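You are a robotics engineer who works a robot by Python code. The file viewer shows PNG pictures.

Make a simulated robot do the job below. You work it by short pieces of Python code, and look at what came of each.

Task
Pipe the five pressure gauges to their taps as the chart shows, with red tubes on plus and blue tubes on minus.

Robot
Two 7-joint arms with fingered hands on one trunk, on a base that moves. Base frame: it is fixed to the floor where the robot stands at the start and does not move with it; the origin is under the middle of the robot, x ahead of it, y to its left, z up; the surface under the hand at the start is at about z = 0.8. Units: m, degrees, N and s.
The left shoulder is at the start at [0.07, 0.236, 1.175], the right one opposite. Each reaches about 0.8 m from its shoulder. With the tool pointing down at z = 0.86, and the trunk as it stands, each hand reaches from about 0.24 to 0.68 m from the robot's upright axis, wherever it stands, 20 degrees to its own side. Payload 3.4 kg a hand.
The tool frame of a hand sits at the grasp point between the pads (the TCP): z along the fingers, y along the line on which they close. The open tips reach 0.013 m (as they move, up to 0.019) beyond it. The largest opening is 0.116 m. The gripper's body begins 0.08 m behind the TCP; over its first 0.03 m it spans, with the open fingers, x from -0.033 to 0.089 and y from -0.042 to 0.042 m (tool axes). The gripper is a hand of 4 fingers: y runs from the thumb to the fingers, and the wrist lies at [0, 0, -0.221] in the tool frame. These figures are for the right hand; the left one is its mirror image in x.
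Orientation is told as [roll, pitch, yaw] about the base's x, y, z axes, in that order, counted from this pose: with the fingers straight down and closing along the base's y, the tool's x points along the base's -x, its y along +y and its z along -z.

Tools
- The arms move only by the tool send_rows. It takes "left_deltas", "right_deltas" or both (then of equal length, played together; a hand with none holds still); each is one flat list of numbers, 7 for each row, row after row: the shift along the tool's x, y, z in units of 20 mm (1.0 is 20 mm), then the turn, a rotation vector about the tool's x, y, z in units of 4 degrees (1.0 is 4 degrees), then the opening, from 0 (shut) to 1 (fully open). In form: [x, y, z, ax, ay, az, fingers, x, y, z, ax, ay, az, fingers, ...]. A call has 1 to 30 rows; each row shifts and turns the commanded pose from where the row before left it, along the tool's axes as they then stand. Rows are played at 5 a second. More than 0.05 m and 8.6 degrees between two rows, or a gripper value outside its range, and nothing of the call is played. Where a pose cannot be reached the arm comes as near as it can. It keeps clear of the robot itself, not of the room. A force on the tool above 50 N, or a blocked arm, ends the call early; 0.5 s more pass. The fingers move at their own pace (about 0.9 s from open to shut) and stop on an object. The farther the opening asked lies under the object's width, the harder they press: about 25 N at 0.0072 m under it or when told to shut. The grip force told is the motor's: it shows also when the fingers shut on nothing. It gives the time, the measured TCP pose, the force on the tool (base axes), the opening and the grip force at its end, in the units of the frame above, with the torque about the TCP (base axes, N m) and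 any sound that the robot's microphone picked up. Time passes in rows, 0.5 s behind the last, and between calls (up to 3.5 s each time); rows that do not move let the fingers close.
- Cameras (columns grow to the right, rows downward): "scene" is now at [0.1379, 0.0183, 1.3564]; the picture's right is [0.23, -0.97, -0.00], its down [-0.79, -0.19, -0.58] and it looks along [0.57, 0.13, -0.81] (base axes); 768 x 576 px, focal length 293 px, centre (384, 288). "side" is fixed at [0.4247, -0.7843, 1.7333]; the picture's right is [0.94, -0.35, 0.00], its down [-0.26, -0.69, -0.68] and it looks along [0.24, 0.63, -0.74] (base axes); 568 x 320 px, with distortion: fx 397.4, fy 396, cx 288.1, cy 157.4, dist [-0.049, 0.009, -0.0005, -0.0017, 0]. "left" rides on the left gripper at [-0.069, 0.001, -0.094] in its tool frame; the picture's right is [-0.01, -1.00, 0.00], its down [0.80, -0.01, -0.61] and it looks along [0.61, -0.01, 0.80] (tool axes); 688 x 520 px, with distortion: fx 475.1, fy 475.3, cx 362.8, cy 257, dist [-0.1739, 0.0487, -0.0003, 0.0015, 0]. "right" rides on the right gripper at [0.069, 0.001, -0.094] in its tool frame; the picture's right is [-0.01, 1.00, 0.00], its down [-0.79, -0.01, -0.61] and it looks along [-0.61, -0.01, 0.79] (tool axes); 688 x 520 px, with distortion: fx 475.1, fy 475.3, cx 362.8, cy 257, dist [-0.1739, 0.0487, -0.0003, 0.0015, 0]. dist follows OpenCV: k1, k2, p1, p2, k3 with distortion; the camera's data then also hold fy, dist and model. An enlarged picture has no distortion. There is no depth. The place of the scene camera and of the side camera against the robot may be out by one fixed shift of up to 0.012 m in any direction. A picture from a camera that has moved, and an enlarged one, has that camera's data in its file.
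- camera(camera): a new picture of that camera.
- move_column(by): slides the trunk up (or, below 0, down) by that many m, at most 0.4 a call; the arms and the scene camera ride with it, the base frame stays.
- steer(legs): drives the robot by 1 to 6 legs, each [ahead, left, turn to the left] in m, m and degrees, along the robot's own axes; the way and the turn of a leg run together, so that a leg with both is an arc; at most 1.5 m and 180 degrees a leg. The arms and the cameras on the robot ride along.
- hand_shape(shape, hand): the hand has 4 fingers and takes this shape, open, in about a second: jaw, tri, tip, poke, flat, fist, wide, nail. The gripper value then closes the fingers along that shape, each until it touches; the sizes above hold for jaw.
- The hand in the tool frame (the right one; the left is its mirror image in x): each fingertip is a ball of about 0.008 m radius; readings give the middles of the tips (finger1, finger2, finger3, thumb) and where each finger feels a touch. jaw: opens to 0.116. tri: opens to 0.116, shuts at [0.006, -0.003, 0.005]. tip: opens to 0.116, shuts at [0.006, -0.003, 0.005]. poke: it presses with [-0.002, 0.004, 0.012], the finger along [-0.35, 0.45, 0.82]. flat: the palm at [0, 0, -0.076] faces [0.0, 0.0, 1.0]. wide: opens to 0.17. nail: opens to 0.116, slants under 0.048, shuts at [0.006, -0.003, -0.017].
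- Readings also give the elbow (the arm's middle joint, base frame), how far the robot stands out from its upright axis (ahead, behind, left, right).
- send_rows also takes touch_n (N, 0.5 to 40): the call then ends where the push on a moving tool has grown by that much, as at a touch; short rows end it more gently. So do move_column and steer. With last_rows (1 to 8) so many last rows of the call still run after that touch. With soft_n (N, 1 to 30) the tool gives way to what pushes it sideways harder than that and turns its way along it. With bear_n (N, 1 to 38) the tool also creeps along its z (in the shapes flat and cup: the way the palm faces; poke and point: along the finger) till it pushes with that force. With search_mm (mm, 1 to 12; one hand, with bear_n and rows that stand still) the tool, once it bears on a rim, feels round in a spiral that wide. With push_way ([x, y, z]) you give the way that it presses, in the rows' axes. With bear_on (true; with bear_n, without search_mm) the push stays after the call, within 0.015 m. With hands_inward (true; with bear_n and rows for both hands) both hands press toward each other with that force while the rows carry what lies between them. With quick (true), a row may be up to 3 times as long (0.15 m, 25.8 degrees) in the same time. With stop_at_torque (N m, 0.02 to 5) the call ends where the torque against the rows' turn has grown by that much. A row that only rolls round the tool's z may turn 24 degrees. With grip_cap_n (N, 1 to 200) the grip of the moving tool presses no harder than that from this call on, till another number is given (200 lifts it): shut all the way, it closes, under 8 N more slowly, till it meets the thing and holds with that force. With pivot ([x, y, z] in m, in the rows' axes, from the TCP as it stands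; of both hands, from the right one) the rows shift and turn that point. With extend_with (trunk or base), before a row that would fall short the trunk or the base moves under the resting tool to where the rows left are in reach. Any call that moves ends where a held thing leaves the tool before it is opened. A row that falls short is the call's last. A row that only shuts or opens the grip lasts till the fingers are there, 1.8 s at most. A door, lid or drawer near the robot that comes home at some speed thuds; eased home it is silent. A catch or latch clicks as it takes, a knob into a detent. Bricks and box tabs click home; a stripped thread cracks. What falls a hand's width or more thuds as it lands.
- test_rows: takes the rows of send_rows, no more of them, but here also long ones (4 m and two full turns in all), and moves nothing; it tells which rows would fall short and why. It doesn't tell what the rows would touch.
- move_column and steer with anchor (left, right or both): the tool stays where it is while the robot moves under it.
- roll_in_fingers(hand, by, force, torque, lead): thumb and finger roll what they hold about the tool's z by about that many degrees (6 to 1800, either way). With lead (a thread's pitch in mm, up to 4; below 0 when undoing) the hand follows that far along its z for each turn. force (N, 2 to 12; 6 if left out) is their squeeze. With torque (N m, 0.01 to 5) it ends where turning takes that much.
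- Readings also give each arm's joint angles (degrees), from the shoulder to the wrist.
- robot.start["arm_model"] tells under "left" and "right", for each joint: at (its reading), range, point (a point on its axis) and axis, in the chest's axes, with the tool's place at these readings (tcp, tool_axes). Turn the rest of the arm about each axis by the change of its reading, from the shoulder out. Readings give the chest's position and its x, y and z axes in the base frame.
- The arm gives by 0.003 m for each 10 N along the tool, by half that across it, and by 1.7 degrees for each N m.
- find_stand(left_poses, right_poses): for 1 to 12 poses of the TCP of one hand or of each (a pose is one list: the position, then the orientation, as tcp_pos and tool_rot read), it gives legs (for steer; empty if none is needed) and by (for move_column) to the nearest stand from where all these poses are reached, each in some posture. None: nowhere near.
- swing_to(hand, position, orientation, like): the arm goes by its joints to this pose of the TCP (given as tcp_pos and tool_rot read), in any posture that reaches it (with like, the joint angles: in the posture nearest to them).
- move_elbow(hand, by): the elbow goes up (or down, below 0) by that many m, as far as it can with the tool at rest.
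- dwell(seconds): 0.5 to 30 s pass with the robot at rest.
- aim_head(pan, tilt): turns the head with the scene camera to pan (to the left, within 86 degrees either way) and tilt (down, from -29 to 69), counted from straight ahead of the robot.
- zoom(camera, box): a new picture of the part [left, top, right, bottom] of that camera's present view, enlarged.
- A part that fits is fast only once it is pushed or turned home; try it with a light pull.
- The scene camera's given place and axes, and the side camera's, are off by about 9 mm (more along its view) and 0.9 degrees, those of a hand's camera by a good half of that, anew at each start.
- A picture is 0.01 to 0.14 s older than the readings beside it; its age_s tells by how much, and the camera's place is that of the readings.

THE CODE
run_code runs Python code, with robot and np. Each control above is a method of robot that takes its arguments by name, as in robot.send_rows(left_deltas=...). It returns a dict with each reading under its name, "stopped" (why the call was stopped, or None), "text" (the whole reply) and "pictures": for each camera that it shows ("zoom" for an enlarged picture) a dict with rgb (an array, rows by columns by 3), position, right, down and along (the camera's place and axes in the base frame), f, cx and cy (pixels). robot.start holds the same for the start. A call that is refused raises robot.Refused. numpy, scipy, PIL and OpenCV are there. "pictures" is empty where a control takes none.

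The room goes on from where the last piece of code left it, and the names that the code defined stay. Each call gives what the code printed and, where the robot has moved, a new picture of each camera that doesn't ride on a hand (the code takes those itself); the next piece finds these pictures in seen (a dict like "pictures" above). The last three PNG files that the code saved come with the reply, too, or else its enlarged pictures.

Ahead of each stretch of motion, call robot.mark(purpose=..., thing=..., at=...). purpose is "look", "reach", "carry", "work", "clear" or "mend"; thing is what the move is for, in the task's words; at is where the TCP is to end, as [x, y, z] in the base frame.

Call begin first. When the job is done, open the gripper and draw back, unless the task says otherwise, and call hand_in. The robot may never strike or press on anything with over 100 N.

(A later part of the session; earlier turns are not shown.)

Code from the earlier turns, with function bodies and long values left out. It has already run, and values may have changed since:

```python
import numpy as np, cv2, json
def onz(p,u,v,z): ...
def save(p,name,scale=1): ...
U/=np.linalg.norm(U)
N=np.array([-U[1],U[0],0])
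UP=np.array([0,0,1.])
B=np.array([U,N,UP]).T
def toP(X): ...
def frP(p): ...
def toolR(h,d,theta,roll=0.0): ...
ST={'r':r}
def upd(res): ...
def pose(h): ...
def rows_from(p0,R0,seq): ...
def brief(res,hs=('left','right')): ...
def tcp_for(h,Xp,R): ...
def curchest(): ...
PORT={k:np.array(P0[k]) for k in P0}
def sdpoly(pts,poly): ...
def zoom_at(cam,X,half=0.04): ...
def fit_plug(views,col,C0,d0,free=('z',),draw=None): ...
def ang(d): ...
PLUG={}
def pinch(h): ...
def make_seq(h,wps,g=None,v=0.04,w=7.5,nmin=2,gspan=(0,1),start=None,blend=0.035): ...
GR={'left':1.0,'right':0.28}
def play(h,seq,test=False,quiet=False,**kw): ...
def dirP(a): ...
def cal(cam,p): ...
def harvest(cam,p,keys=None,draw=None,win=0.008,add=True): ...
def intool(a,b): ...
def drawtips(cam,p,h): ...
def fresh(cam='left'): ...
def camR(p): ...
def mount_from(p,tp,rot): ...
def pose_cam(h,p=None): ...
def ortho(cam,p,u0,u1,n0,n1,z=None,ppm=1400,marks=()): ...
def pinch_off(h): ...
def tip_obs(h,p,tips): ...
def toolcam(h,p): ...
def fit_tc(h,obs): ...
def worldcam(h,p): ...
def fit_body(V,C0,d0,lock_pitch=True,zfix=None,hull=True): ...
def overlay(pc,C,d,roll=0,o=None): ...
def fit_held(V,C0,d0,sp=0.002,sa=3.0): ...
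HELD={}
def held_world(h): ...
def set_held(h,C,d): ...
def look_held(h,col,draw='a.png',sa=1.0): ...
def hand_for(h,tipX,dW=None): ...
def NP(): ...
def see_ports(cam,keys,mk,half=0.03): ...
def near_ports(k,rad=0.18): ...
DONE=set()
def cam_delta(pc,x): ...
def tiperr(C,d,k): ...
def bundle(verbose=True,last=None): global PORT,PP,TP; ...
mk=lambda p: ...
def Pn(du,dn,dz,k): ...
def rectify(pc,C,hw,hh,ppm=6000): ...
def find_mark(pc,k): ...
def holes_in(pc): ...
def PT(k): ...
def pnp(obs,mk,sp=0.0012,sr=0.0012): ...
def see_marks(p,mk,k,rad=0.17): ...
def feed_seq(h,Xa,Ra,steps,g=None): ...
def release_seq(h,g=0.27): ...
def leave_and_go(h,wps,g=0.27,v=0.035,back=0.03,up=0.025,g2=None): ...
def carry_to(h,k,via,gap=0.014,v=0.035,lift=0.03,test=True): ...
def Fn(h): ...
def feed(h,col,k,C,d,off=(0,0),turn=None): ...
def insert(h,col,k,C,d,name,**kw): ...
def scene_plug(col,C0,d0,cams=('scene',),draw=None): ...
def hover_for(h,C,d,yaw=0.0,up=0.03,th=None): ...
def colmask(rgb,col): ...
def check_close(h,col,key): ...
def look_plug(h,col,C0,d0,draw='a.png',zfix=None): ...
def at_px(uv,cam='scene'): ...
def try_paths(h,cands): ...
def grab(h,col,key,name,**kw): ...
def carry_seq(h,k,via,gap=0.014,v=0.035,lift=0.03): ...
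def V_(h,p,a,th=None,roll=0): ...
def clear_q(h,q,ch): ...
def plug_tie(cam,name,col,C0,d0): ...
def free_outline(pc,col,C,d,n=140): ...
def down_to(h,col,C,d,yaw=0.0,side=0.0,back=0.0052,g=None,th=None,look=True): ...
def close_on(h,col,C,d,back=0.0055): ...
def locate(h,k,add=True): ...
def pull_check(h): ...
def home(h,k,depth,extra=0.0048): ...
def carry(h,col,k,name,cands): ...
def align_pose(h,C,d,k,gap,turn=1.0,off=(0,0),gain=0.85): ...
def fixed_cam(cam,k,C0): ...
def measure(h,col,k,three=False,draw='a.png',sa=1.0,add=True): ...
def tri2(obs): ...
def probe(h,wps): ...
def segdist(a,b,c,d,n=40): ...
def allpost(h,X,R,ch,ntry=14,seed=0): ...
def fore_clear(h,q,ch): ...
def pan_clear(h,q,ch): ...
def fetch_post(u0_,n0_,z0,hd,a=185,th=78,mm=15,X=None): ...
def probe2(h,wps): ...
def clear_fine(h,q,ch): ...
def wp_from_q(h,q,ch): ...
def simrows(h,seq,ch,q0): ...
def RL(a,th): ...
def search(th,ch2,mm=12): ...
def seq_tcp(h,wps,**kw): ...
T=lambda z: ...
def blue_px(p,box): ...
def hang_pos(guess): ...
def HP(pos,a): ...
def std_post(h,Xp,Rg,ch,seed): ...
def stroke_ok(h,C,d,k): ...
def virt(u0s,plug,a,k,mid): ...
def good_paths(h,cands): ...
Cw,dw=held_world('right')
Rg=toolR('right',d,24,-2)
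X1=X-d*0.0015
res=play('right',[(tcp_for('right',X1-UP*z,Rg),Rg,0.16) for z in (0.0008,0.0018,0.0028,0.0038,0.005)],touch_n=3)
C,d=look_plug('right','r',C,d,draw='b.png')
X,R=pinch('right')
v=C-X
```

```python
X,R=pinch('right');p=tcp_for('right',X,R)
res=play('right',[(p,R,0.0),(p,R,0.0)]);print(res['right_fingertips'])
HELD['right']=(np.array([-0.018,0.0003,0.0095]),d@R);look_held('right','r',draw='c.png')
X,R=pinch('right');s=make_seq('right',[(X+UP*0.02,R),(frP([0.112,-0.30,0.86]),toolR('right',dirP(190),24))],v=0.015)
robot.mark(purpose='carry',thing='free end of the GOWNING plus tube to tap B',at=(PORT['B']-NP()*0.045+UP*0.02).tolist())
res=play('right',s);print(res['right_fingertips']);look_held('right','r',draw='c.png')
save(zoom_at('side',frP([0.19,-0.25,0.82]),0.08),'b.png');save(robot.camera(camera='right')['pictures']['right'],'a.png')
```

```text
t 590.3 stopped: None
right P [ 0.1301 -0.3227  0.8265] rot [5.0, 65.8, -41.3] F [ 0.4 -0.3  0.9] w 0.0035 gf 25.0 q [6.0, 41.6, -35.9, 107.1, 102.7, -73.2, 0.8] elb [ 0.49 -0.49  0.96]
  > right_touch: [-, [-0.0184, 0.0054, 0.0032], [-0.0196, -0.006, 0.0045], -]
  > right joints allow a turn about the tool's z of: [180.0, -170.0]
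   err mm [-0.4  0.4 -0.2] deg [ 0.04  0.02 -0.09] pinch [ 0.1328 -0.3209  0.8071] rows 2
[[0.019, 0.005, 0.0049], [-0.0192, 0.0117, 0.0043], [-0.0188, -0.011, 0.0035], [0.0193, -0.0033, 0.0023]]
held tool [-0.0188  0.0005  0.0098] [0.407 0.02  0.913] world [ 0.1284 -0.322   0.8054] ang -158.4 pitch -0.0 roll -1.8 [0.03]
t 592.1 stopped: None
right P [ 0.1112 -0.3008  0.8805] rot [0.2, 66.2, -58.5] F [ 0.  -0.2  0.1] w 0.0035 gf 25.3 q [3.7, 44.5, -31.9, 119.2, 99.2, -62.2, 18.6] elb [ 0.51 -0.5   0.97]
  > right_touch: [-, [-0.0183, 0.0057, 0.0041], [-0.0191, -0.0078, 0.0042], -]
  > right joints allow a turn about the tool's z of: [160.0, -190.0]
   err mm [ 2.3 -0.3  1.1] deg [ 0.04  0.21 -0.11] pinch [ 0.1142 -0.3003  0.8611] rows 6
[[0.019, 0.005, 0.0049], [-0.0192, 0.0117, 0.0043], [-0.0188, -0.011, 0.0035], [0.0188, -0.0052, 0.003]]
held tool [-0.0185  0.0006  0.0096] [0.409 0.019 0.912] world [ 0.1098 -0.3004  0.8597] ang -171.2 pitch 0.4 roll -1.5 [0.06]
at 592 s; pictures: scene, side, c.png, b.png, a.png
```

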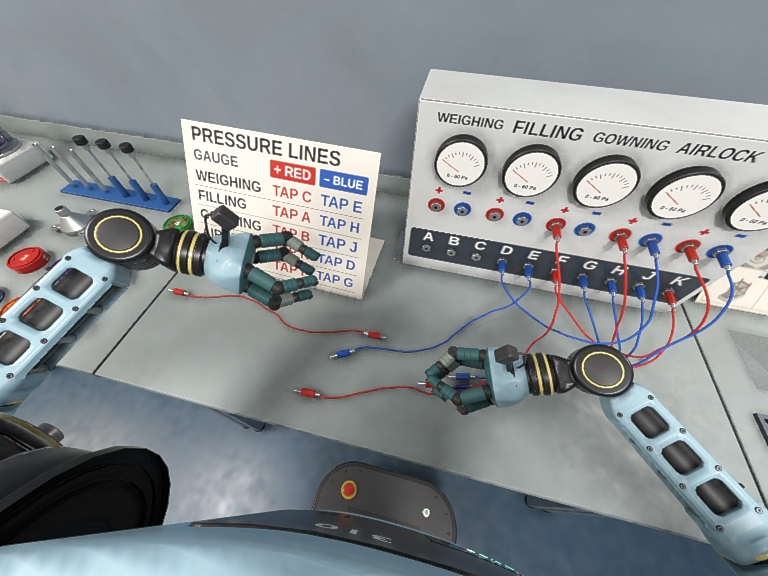

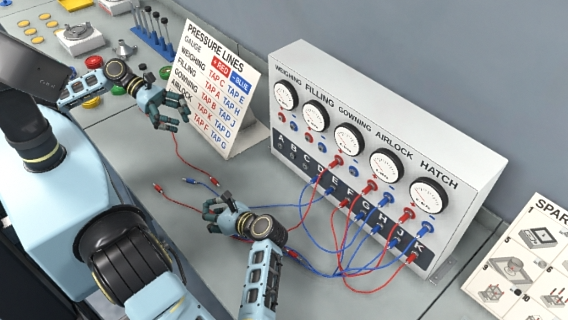

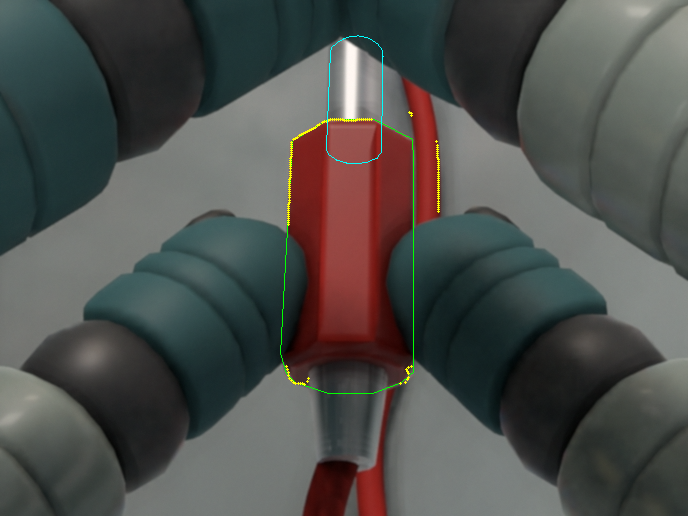

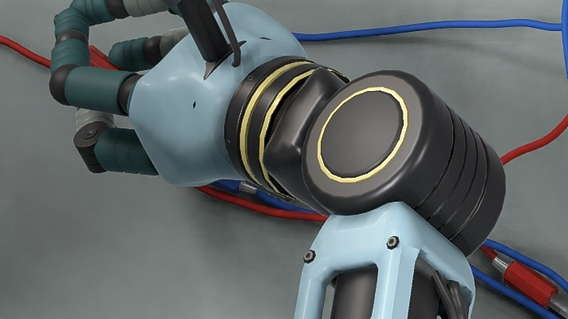

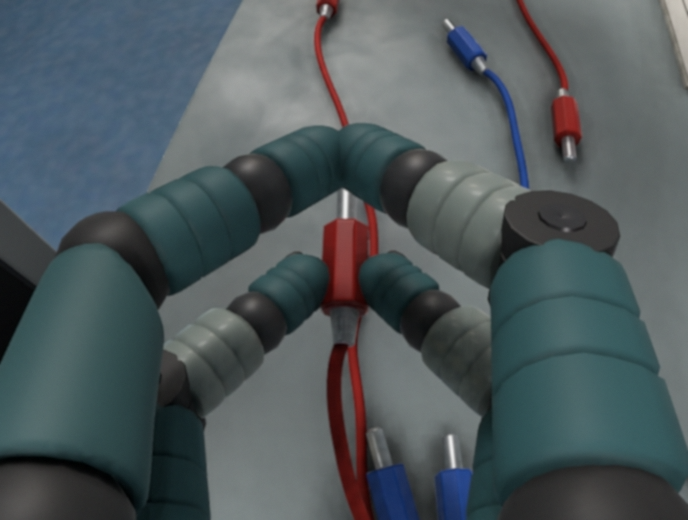

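```python
cands=[carry_seq('right','B',[V_('right',[0.085,-0.25,0.915],165,t1),V_('right',[0.08,-0.16,0.905],128,t1),V_('right',[0.098,-0.10,0.882],100,t2)],lift=0,v=0.03) for t1,t2 in ((26,25),(34,30),(42,34))]
good=good_paths('right',cands)
if good: C,d=carry('right','r','B','free end of the GOWNING plus tube to tap B',good)
```

```text
15 every row is in reach [  6. -16. -25.  95. -42. -48. 121.]
16 every row is in reach [ 15.  -2. -37.  95. -35. -57. 135.]
17 every row is in reach [ 22.   6. -46.  95. -30. -62. 145.]
path 0 17 rows
t 596.9 stopped: None
right P [ 0.1033 -0.0534  0.8954] rot [0.6, 65.8, -157.2] F [-0.3  0.  -0.4] w 0.0035 gf 24.2 q [16.5, 7.1, -47.8, 102.8, -33.9, -65.4, 144.4] elb [ 0.34 -0.45  0.92]
  > right_touch: [-, [-0.0186, 0.0059, 0.0048], [-0.0181, -0.0068, 0.0038], -]
  > right joints allow a turn about the tool's z of: [40.0, -360.0]
   err mm [-0.4 -1.3  0.3] deg [-0.04 -0.25  0.09] pinch [ 0.1035 -0.0567  0.876 ] rows 17
[[0.019, 0.005, 0.0049], [-0.0192, 0.0117, 0.0043], [-0.0188, -0.011, 0.0035], [0.0194, -0.0039, 0.0028]]
 hand pnp [ 0.05 -0.07  0.06] [-0.81 -1.72  0.78] {'A': 0.12, 'C': 0.03, 'mA': 0.22, 'mB': 0.06, 'mC': 0.07}
 hand view: tip [ -1.56 -12.69  -0.09] [-0.27  0.17] roll -1.9 [0.03]
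 all views: tip [ -1.52 -12.94   0.52] [-0.23  0.66] roll -1.5 [0.03, 0.08]
 held [-0.0186  0.0005  0.0101] [0.42  0.003 0.908]
at 597 s; pictures: scene, side, a.png, b.png
```

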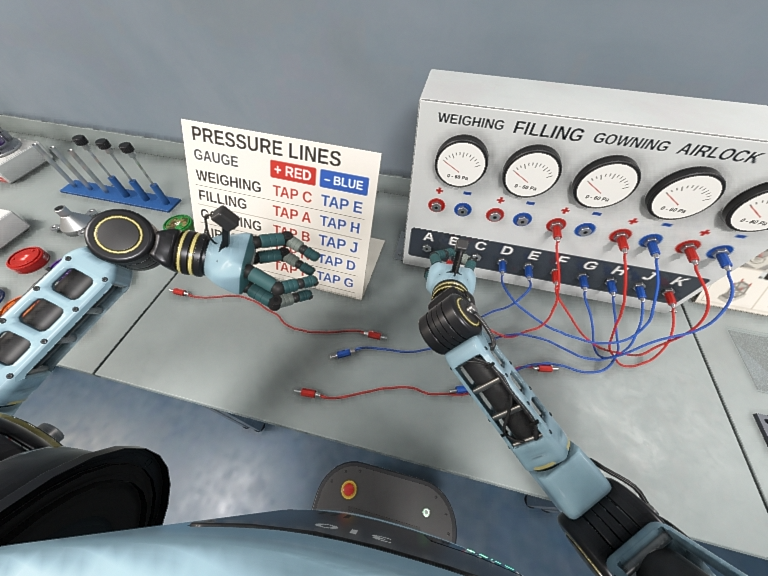

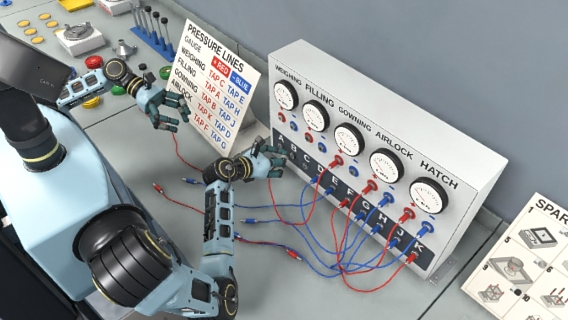

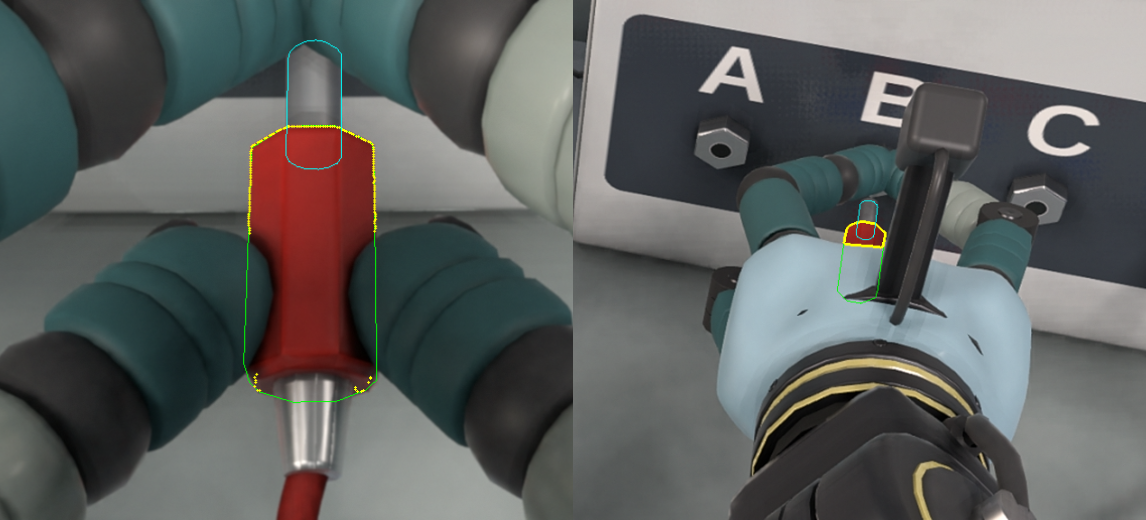

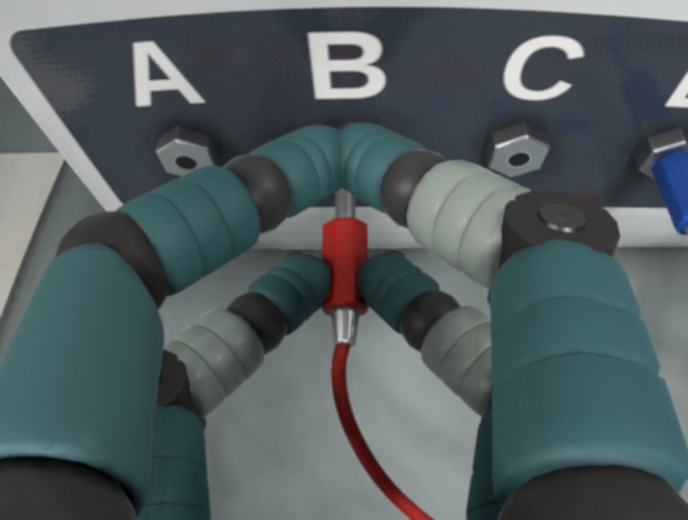

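```python
if stroke_ok('right',C,d,'B'):
    ok,C,d=insert('right','r','B',C,d,'GOWNING plus tube into tap B');print(ok)
```

```text
every row is in reach
t 599.0 stopped: stopped in row 7 (right hand): the force on the tool changed by as much as was asked; the commanded pose now lies on the row's line, as far along as the tool got
right P [ 0.1027 -0.0399  0.896 ] rot [0.6, 65.8, -157.2] F [ 0.1 -1.9 -0.1] w 0.0035 gf 25.3 q [18.0, 6.2, -46.7, 100.3, -32.8, -64.0, 143.8] elb [ 0.33 -0.44  0.92]
  > right_touch: [-, [-0.019, 0.0061, 0.0052], [-0.0187, -0.0065, 0.0041], -]
  > right joints allow a turn about the tool's z of: [40.0, -360.0]
  > stopped in row 7 (right hand): the force on the tool changed by as much as was asked; the commanded pose now lies on the row's line, as far along as the tool got
   err mm [-1.8 -3.6  1. ] deg [0. 0. 0.] pinch [ 0.1029 -0.0431  0.8766] rows 7
 hand pnp [ 0.01  0.01 -0.  ] [ 0.25 -0.98  1.45] {'mA': 0.03, 'mC': 0.03}
 hand view: tip [-1.42  0.38  0.11] [-1.98  1.9 ] roll 0.2 [0.07]
 held [-0.019   0.0006  0.0105] [ 0.44  -0.027  0.898]
NOT IN
False
at 599 s; pictures: scene, side, a.png
```

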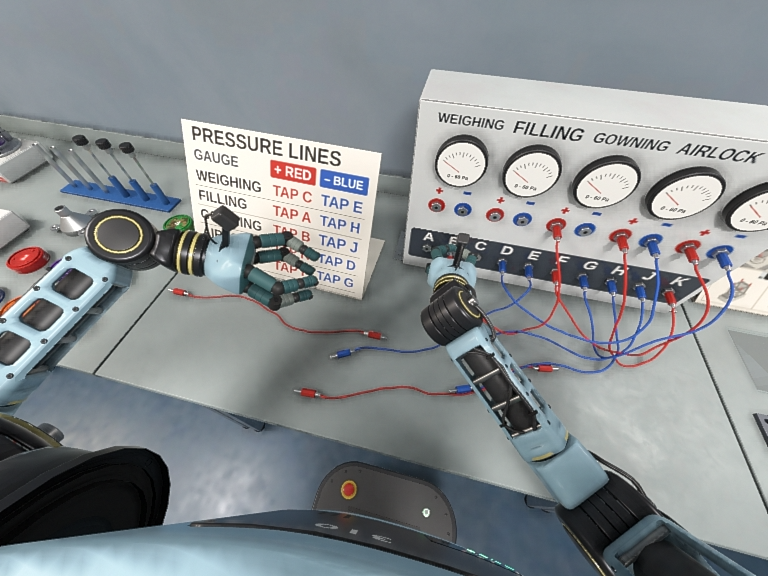

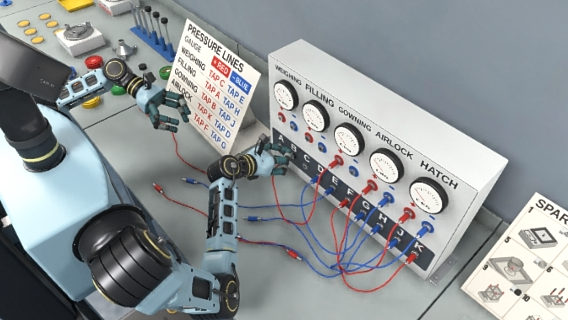

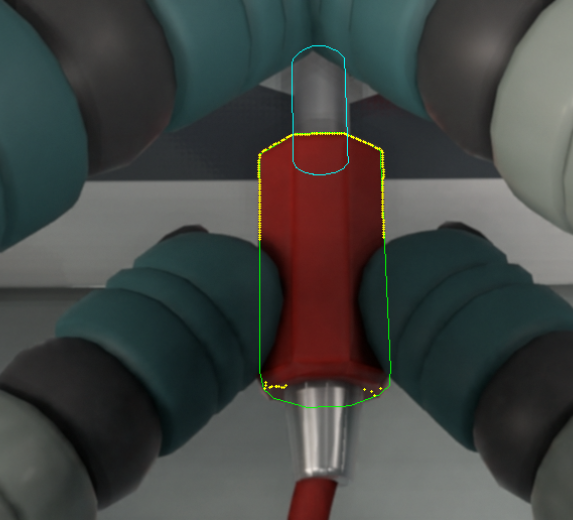

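```python
HELD['right']=(np.array([-0.0186,0.0005,0.0101]),np.array([0.42,-0.02,0.908])/np.linalg.norm([0.42,-0.02,0.908]))
C,d=measure('right','r','B',three=True,add=False,sa=1.0,draw='b.png');e,a=tiperr(C,d,'B')
def refeed(h,col,k,du,dz,name):
    X,R=pinch(h);n_=NP();sh=np.cross(n_,UP)*du+UP*dz
    robot.mark(purpose='mend',thing=name,at=tcp_for(h,X+n_*0.004+sh,R).tolist())
    seq=[(tcp_for(h,X-n_*0.0026+sh*0.3,R),R,0.0),(tcp_for(h,X-n_*0.0028+sh,R),R,0.0)]+feed_seq(h,X+sh,R,[-0.0015,0.0,0.0013,0.0027,0.0042],g=0.0)
    play(h,seq,touch_n=6.5);C,d=measure(h,col,k,three=False,add=False,sa=1.5);e,a=tiperr(C,d,k)
    return e[1]>2.0 and abs(e[0])<1.5 and abs(e[2])<2.5,C,d
if abs(e[2])<1.6:
    ok,C,d=refeed('right','r','B',-e[0]/1000,-e[2]/1000*0.6,'GOWNING plus tube into tap B');print(ok)
```

```text
hand pnp [ 0.01  0.01 -0.  ] [ 0.25 -0.98  1.45] {'mA': 0.03, 'mC': 0.03}
 hand view: tip [-1.33  0.32 -0.19] [-1.76  0.8 ] roll 0.2 [0.07]
 all views: tip [-1.17  0.18  0.34] [-1.45  1.46] roll -1.5 [0.06, 0.23]
 held [-0.0187  0.0007  0.0101] [ 0.433 -0.018  0.901]
t 601.0 stopped: None
right P [ 0.1057 -0.0359  0.8943] rot [0.8, 65.8, -157.1] F [ 0.5 -2.6 -0.7] w 0.0035 gf 25.4 q [18.4, 6.0, -46.3, 99.4, -32.6, -63.6, 143.7] elb [ 0.33 -0.44  0.92]
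  > right_touch: [-, [-0.0202, 0.0059, 0.0036], [-0.0189, -0.0058, 0.0038], -]
  > right joints allow a turn about the tool's z of: [40.0, -360.0]
   err mm [ 1.8 -0.2 -1.5] deg [ 0.   -0.08 -0.08] pinch [ 0.1058 -0.0391  0.8749] rows 7
 hand pnp [ 0.02 -0.03 -0.01] [-1.75 -1.17  0.68] {'mA': 0.01, 'mC': 0.03}
 hand view: tip [-0.15  3.62 -0.57] [-1.42  1.79] roll 0.1 [0.05]
 held [-0.019   0.0007  0.0099] [ 0.438 -0.018  0.899]
True
at 601 s; pictures: scene, side, b.png, a.png
```

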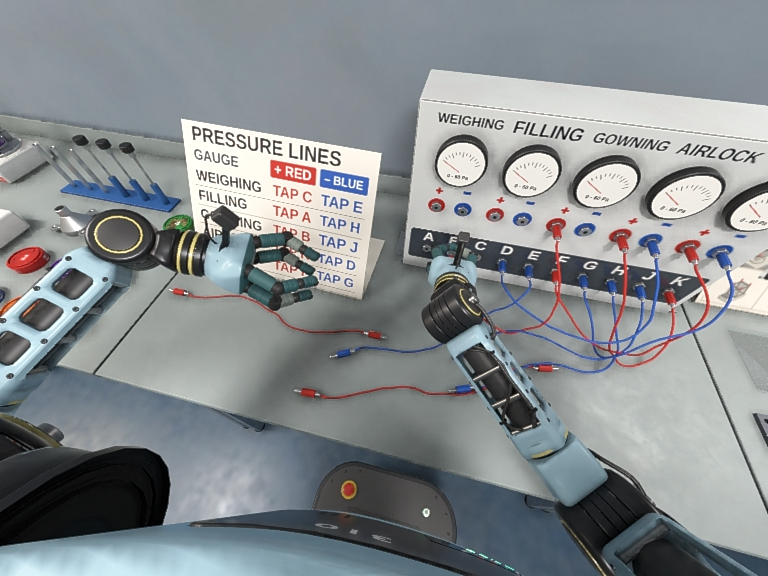

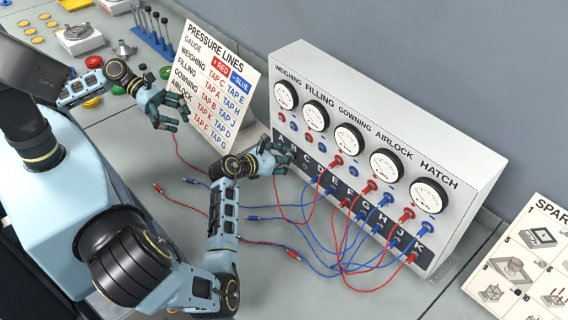

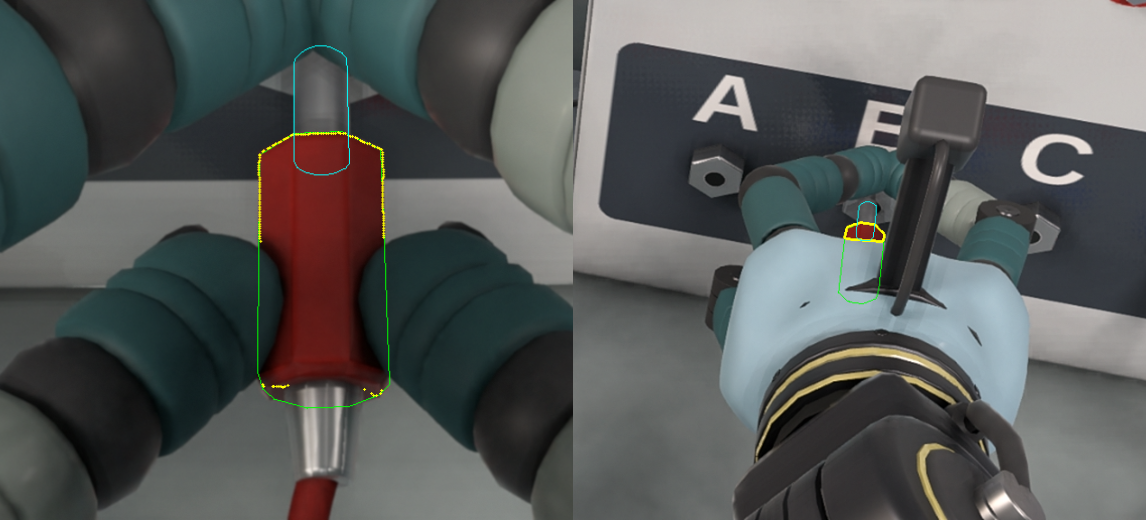

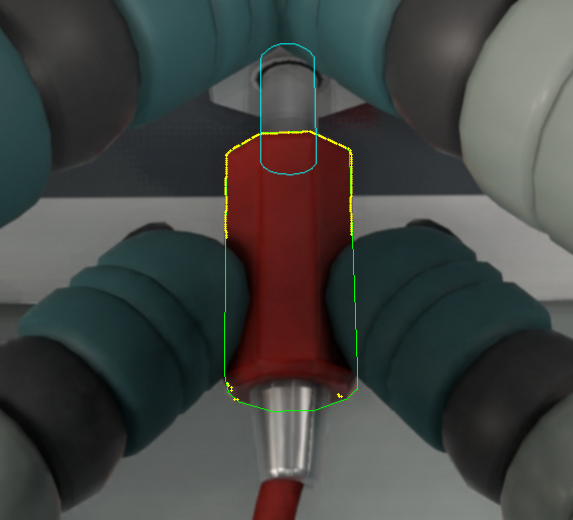

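```python
robot.mark(purpose='work',thing='GOWNING plus tube into tap B',at=tcp_for('right',PORT['B']-NP()*0.019,pose('right')[1]).tolist())
ok=home('right','B',3.62);print(ok)
save(zoom_at('side',frP([0.19,-0.22,0.81]),0.09),'b.png')
```

```text
t 603.1 stopped: None
right P [ 0.1043 -0.026   0.8952] rot [0.5, 65.6, -157.5] F [  0.2 -12.6  -1.6] w 0.0038 gf 24.9 q [20.0, 5.0, -45.3, 96.9, -31.3, -62.6, 143.1] elb [ 0.33 -0.43  0.93]
  > right_touch: [-, [-0.0194, 0.006, 0.0048], [-0.019, -0.0059, 0.0035], -]
  > right joints allow a turn about the tool's z of: [40.0, -360.0]
  > heard: snap
   err mm [-1.3 -4.8  0.9] deg [-0.2   0.12 -0.13] pinch [ 0.1044 -0.0293  0.8758] rows 7
t 603.9 stopped: None
right P [ 0.1054 -0.0262  0.8952] rot [0.6, 66.0, -157.4] F [-1.8  5.6  0.1] w 0.0034 gf 24.8 q [19.0, 5.4, -45.5, 98.1, -32.5, -62.5, 143.3] elb [ 0.33 -0.43  0.92]
  > right_touch: [-, [-0.0194, 0.0059, 0.0049], [-0.0186, -0.0074, 0.0044], -]
  > right joints allow a turn about the tool's z of: [40.0, -360.0]
   err mm [ 1.  10.1  0. ] deg [ 0.4  -0.03  0.01] pinch [ 0.1055 -0.0294  0.8758] rows 4
 pull 5.6 N, moved -0.1 mm
True
at 604 s; pictures: scene, side, c.png, b.png
```

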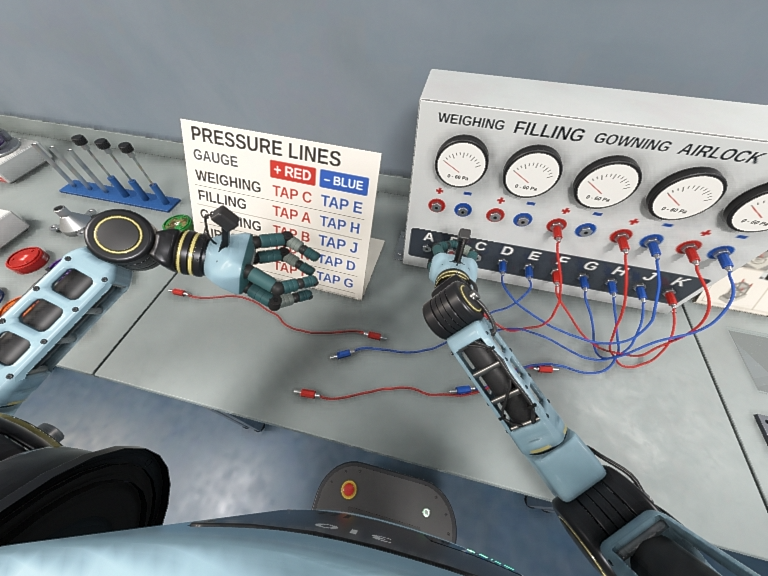

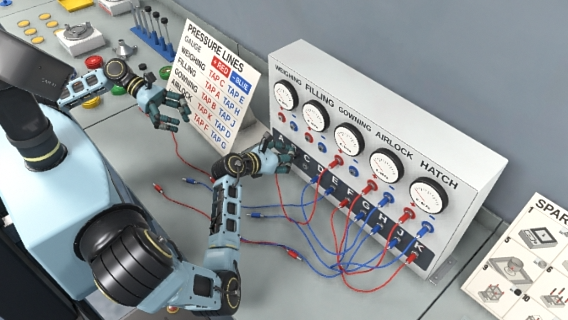

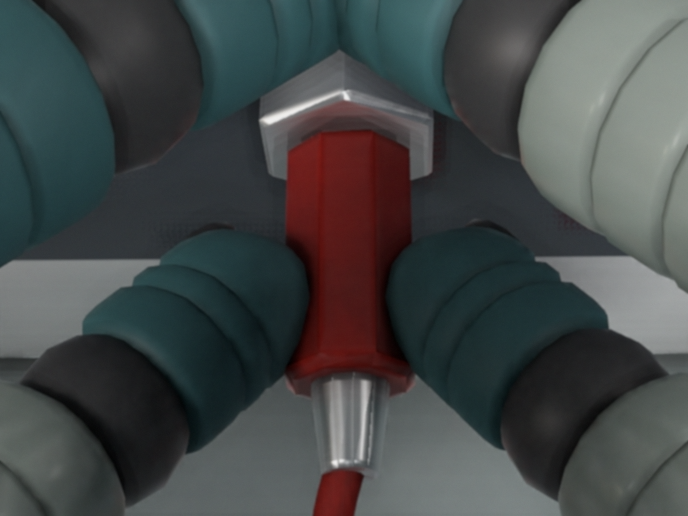

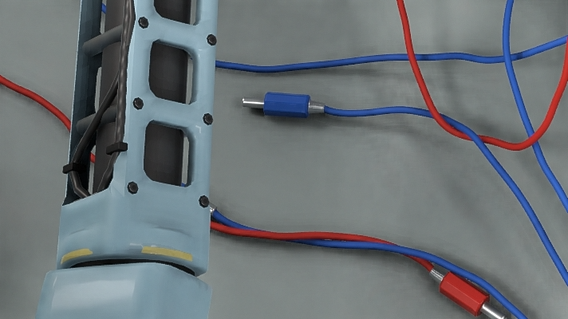

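```python
DONE.add('B')
pd=cal('side',robot.camera(camera='side')['pictures']['side'])
C,d=scene_plug('b',onz(pd,256,215,0.8064),dirP(220),cams=('side',));PLUG['b3L']=(C,d)
pz=zoom_at('side',frP([0.24,-0.19,0.803]),0.12);save(ortho('side',pz,0.06,0.46,-0.32,-0.05,ppm=2600),'a.png')
save(zoom_at('side',frP([0.26,-0.14,0.81]),0.04),'b.png');save(zoom_at('scene',frP([0.28,-0.14,0.81]),0.08),'c.png')
```

```text
seen [ 0.1599 -0.1947  0.8064] -136.3 rms 0.26
at 604 s; pictures: a.png, b.png, c.png
```

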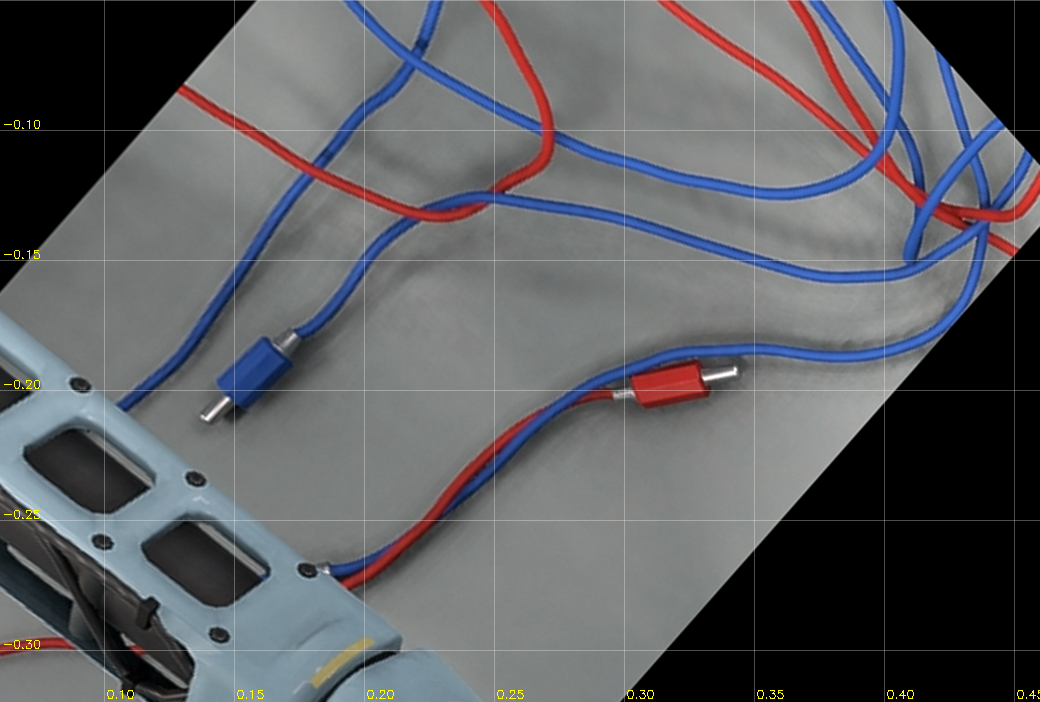

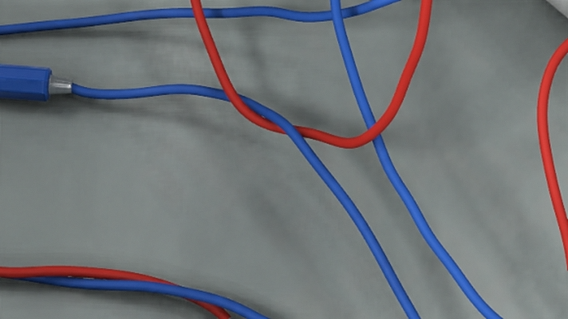

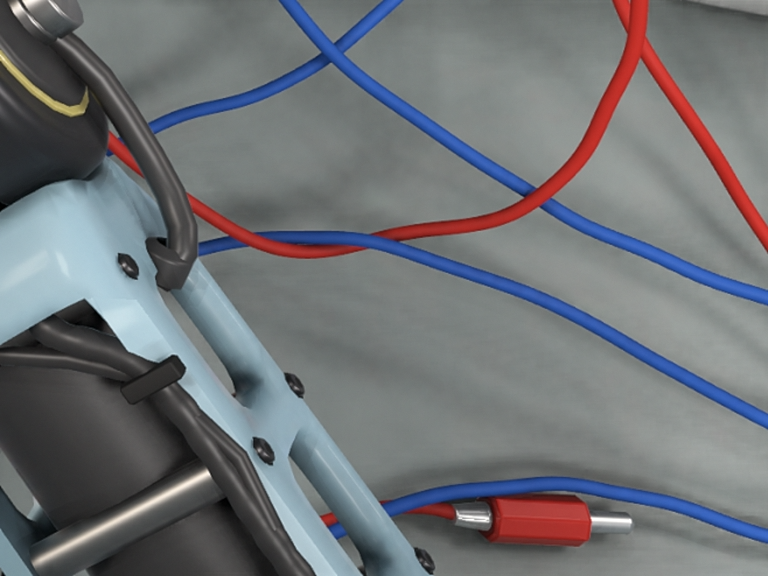

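```python
def play2(sl,sr,test=False,**kw):
    n=max(len(sl),len(sr));sl=sl+[sl[-1]]*(n-len(sl));sr=sr+[sr[-1]]*(n-len(sr))
    a={'left_deltas':rows_from(*pose('left'),sl),'right_deltas':rows_from(*pose('right'),sr)}
    if test: return robot.test_rows(**a)['text'].split('\n')[0]
    res=upd(robot.send_rows(**a,**kw));GR['left'],GR['right']=sl[-1][2],sr[-1][2];brief(res)
    for h,s in (('left',sl),('right',sr)): print(h,'err',((pose(h)[0]-s[-1][0])@B*1000).round(1),'pinch',toP(pinch(h)[0]).round(4))
    return res
C,d=scene_plug('r',frP([-0.02,-0.21,0.8064]),dirP(0));PLUG['r3R']=(C,d)
Xh,Rh=hover_for('left',C,d,yaw=0,up=0.028)
sl=make_seq('left',[V_('left',[-0.05,-0.218,0.88],5),(Xh,Rh)],g=0.21,v=0.013)
ch=curchest();q=np.array(ST['r']['right_joint angles'])
for th in (24,32):
    sr=leave_and_go('right',[V_('right',[0.14,-0.16,0.93],125,th),V_('right',[0.30,-0.27,0.95],168,24)],g=0.25,g2=0.27,back=0.03,up=0.02)
    t=play2(sl,sr,test=True);print(len(sl),len(sr),t,simrows('right',sr,ch,q)[-1].round(0))
    if t.startswith('every'): break
if t.startswith('every'):
    robot.mark(purpose='reach',thing='red tube for tap C',at=tcp_for('left',C-d*0.006,Rh).tolist())
    res=play2(sl,sr)
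    C,d=down_to('left','r',C,d,side=0.002);PLUG['r3R']=(C,d)
```

```text
seen [-0.0182 -0.2131  0.8064] 0.6 rms 0.16
15 16 every row is in reach [-21. 130. -28. 126.  36.  51. 119.]
t 609.6 stopped: None
left P [-0.0261 -0.2159  0.8546] rot [-0.4, -70.2, -67.4] F [ 0.  -0.8 -0.1] w 0.026 gf 0.0 q [2.9, 40.7, -18.7, 99.7, 108.8, -70.0, 5.5] elb [-0.32 -0.51  0.97]
right P [ 0.2958 -0.2711  0.9697] rot [0.1, 66.0, -80.3] F [-0.2 -1.1 -0.5] w 0.0309 gf 0.0 q [-40.5, 56.5, 30.5, 127.6, 122.9, -65.4, 16.4] elb [ 0.56 -0.61  1.05]
  > left joints allow a turn about the tool's z of: [180.0, -180.0]
  > right joints allow a turn about the tool's z of: [160.0, -200.0]
left err [ 0.7 -2.7 -0.4] pinch [-0.0278 -0.216   0.835 ]
right err [-1.1 -1.8  0.3] pinch [ 0.2989 -0.2717  0.9503]
plug [-0.0188 -0.213   0.8055] ang 0.7 roll 0.7 res [0.02]
t 612.6 stopped: stopped in row 11 (left hand): the force on the tool changed by as much as was asked; the commanded pose now lies on the row's line, as far along as the tool got
left P [-0.021  -0.2094  0.8273] rot [0.3, -69.6, -68.6] F [0.6 0.1 3.4] w 0.0255 gf 0.1 q [4.7, 37.7, -21.1, 93.6, 107.2, -70.6, 1.3] elb [-0.31 -0.5   0.96]
  > left_touch: [-, -, [0.024, -0.021, 0.0129], -]
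  > left joints allow a turn about the tool's z of: [170.0, -180.0]
  > stopped in row 11 (left hand): the force on the tool changed by as much as was asked; the commanded pose now lies on the row's line, as far along as the tool got
   err mm [1.2 1.6 5.8] deg [ 0.1   0.4  -0.47] pinch [-0.023  -0.2094  0.8077] rows 11
plug [-0.018  -0.2118  0.8064] ang 0.5 roll 0.5 res [0.02]
 plug centre from pinch: along 4.9 side -2.5 up -1.4
at 613 s; pictures: scene, side, a.png, b.png
```

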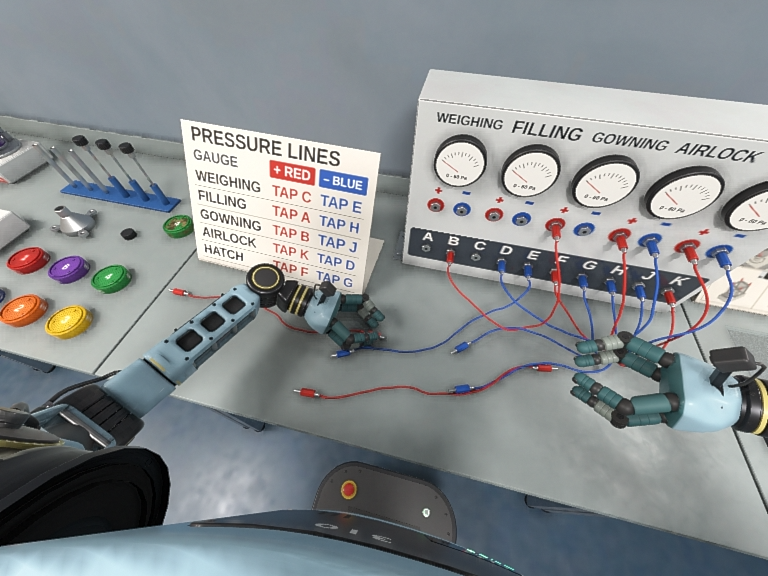

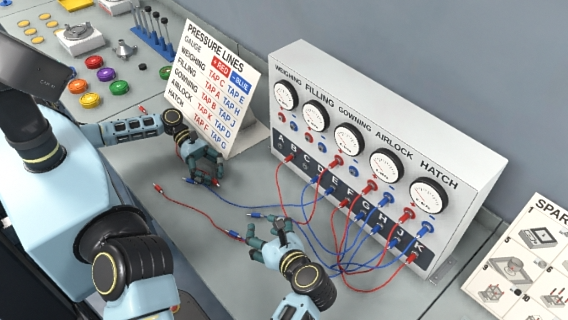

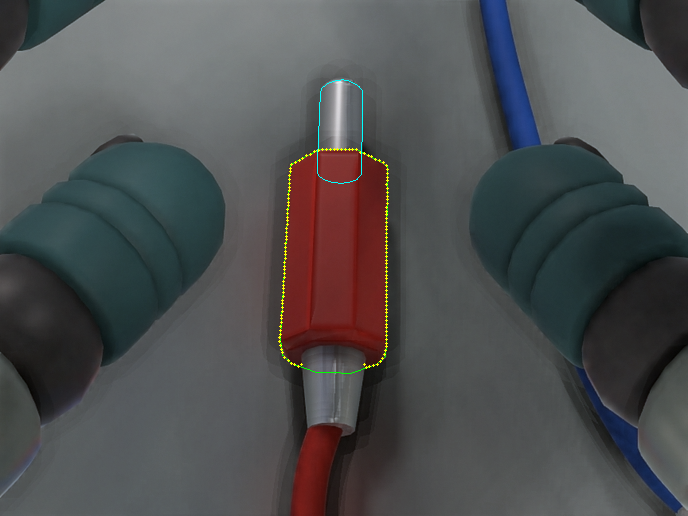

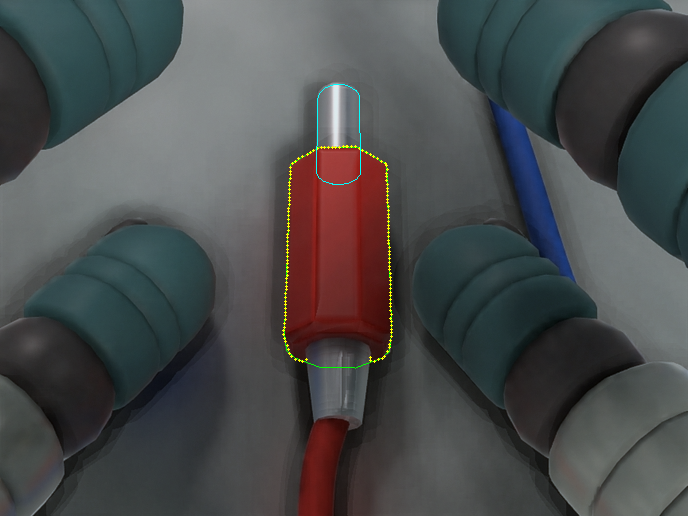

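```python
X,R=pinch('left');p=tcp_for('left',X+UP*0.0003-d*0.0005,R)
res=play('left',[(p,R,0.16),(p,R,0.0)]);print(res['left_fingertips'])
HELD['left']=(np.array([0.0168,0.0003,0.0085]),d@R);look_held('left','r',draw='c.png')
cands=[carry_seq('left','C',[V_('left',[0.10,-0.21,0.90],15,t1),V_('left',[0.19,-0.165,0.925],50,t1),V_('left',[0.168,-0.105,0.888],82,t2)],v=0.03) for t1,t2 in ((22,21),(32,27),(40,32))]
good=good_paths('left',cands)
if good and abs(HELD['left'][0][0]-0.0175)<0.002: C,d=carry('left','r','C','red tube to tap C',good)
```

```text
t 614.6 stopped: None
left P [-0.0224 -0.2105  0.8261] rot [0.3, -69.6, -68.6] F [ 0.1 -0.8  0. ] w 0.0031 gf 25.1 q [4.8, 37.6, -21.1, 93.4, 107.1, -70.7, 1.3] elb [-0.31 -0.5   0.95]
  > left_touch: [-, [0.019, 0.0063, 0.0026], [0.0193, -0.0072, 0.0034], -]
  > left joints allow a turn about the tool's z of: [170.0, -180.0]
   err mm [-0.9 -1.1 -1.5] deg [0. 0. 0.] pinch [-0.0244 -0.2104  0.8065] rows 2
[[-0.0192, 0.0047, 0.0046], [0.0195, 0.0112, 0.0032], [0.0187, -0.0115, 0.0031], [-0.0192, -0.0055, 0.0029]]
held tool [0.0185 0.0003 0.0087] [-0.348  0.01   0.938] world [-0.0208 -0.2101  0.8057] ang 0.8 pitch -0.1 roll 0.7 [0.02]
18 every row is in reach [  6. -35. -23.  76. -72. -37. 136.]
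18 every row is in reach [ 20. -15. -44.  76. -52. -56. 150.]
19 every row is in reach [ 29.  -8. -56.  76. -42. -63. 158.]
path 0 19 rows
t 619.0 stopped: None
left P [ 0.1604 -0.0518  0.8952] rot [-0.8, -69.7, 22.7] F [0.9 0.5 0.3] w 0.0034 gf 25.2 q [23.2, -7.0, -56.3, 84.2, -45.1, -66.3, 155.9] elb [-0.09 -0.43  0.93]
  > left_touch: [-, [0.019, 0.0076, 0.0031], [0.0191, -0.0059, 0.0031], -]
  > left joints allow a turn about the tool's z of: [360.0, 0.0]
   err mm [0.7 0.4 0.5] deg [ 0.05 -0.28  0.29] pinch [ 0.1605 -0.0537  0.8756] rows 19
[[-0.0192, 0.0047, 0.0046], [0.0195, 0.0112, 0.0032], [0.0187, -0.0115, 0.0031], [-0.0192, -0.0055, 0.0029]]
 hand pnp [0.03 0.02 0.04] [ 0.37 -2.05  1.88] {'A': 0.02, 'mB': 0.05, 'mC': 0.04, 'mD': 0.02}
 hand view: tip [  1.09 -10.64   0.43] [-0.23  0.17] roll 0.6 [0.03]
 all views: tip [  1.32 -10.54   0.6 ] [0.25 0.92] roll -2.1 [0.04, 0.15]
 held [0.0184 0.0003 0.0088] [-0.361 -0.006  0.932]
at 619 s; pictures: scene, side, c.png, a.png, b.png
```

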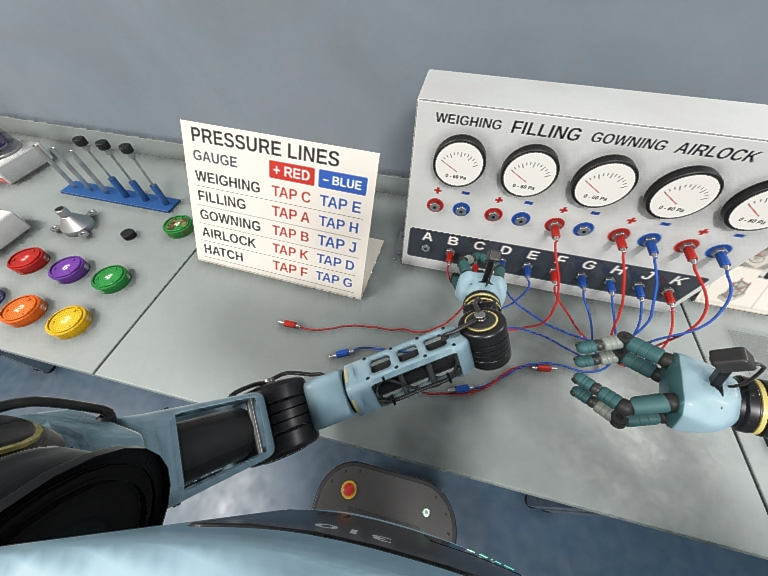

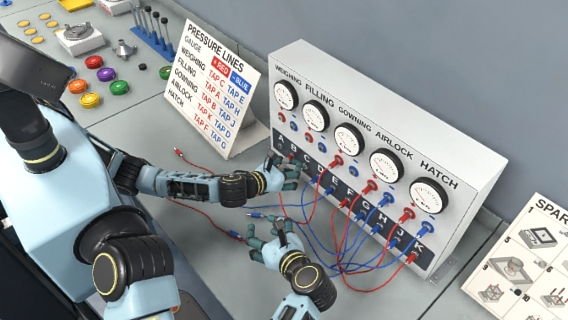

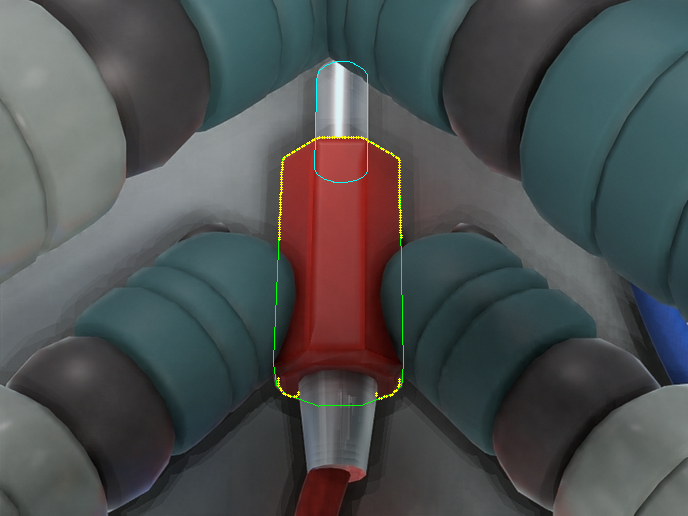

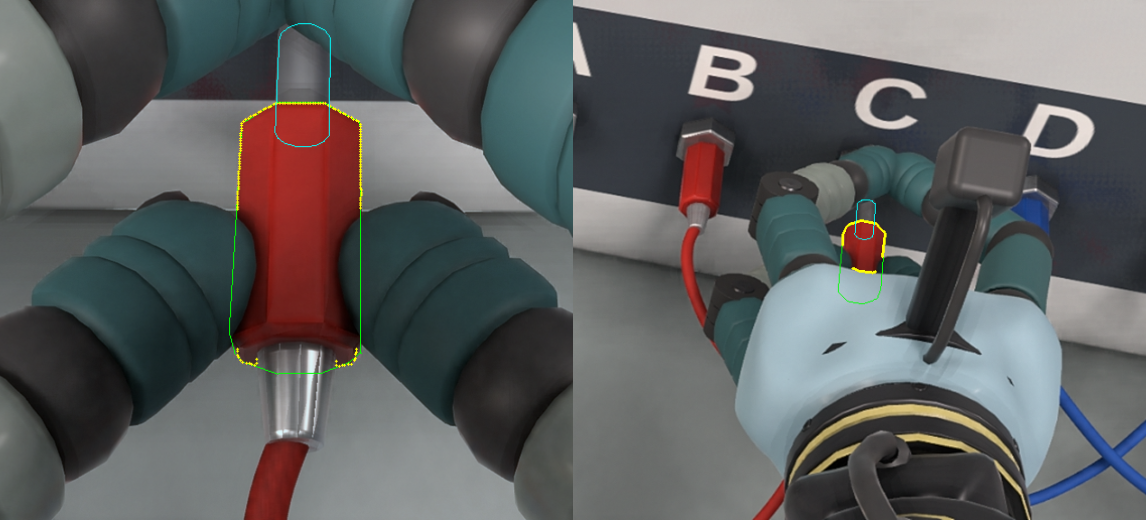

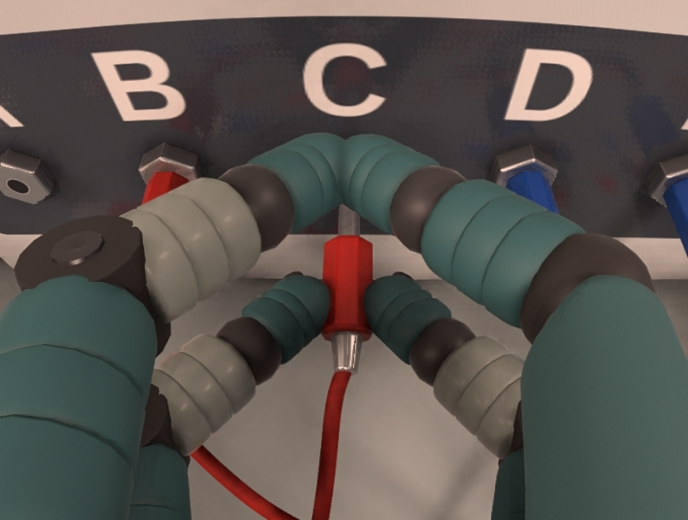

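```python
if stroke_ok('left',C,d,'C'):
    ok,C,d=insert('left','r','C',C,d,'red tube into tap C');print(ok)
```

```text
every row is in reach
t 621.5 stopped: None
left P [ 0.1583 -0.0379  0.8944] rot [-0.9, -69.4, 22.7] F [ 0.3 -1.8  0. ] w 0.0034 gf 25.0 q [24.8, -7.7, -55.0, 81.6, -44.2, -64.7, 155.7] elb [-0.09 -0.42  0.94]
  > left_touch: [-, [0.0195, 0.0071, 0.0027], [0.0194, -0.0059, 0.0026], -]
  > left joints allow a turn about the tool's z of: [360.0, 0.0]
   err mm [-0.9 -0.9 -0.3] deg [-0.3  -0.04 -0.09] pinch [ 0.1584 -0.0399  0.8749] rows 7
 hand pnp [0.02 0.02 0.02] [ 1.32 -1.93  0.81] {'mB': 0.04, 'mD': 0.01}
 hand view: tip [ 0.19  2.59 -0.48] [0.28 0.26] roll 0.3 [0.06]
 held [0.0191 0.0005 0.0092] [-0.356 -0.005  0.935]
t 623.5 stopped: None
left P [ 0.1599 -0.0236  0.8955] rot [-0.4, -69.5, 22.0] F [ -1.5 -10.9  -1.9] w 0.0038 gf 25.2 q [27.4, -8.1, -54.9, 78.5, -42.6, -63.7, 156.4] elb [-0.09 -0.41  0.95]
  > left_touch: [-, [0.019, 0.0073, 0.0029], [0.019, -0.0063, 0.003], -]
  > left joints allow a turn about the tool's z of: [360.0, 0.0]
  > heard: snap
   err mm [ 1.7 -1.4  1.1] deg [ 0.1   0.18 -0.23] pinch [ 0.16   -0.0256  0.876 ] rows 7
t 624.4 stopped: None
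left P [ 0.1586 -0.0272  0.8946] rot [-0.7, -70.0, 22.3] F [ 2.2  7.2 -1.4] w 0.0033 gf 24.9 q [26.4, -7.5, -55.3, 79.9, -43.7, -63.9, 156.8] elb [-0.09 -0.41  0.94]
  > left_touch: [-, [0.0201, 0.0059, 0.0024], [0.0192, -0.0066, 0.0031], -]
  > left joints allow a turn about the tool's z of: [360.0, 0.0]
   err mm [-1.4  5.8 -0.9] deg [ 0.5  -0.1   0.02] pinch [ 0.1587 -0.029   0.875 ] rows 4
 pull 7.2 N, moved -3.4 mm
True
at 624 s; pictures: scene, side, a.png, c.png
```

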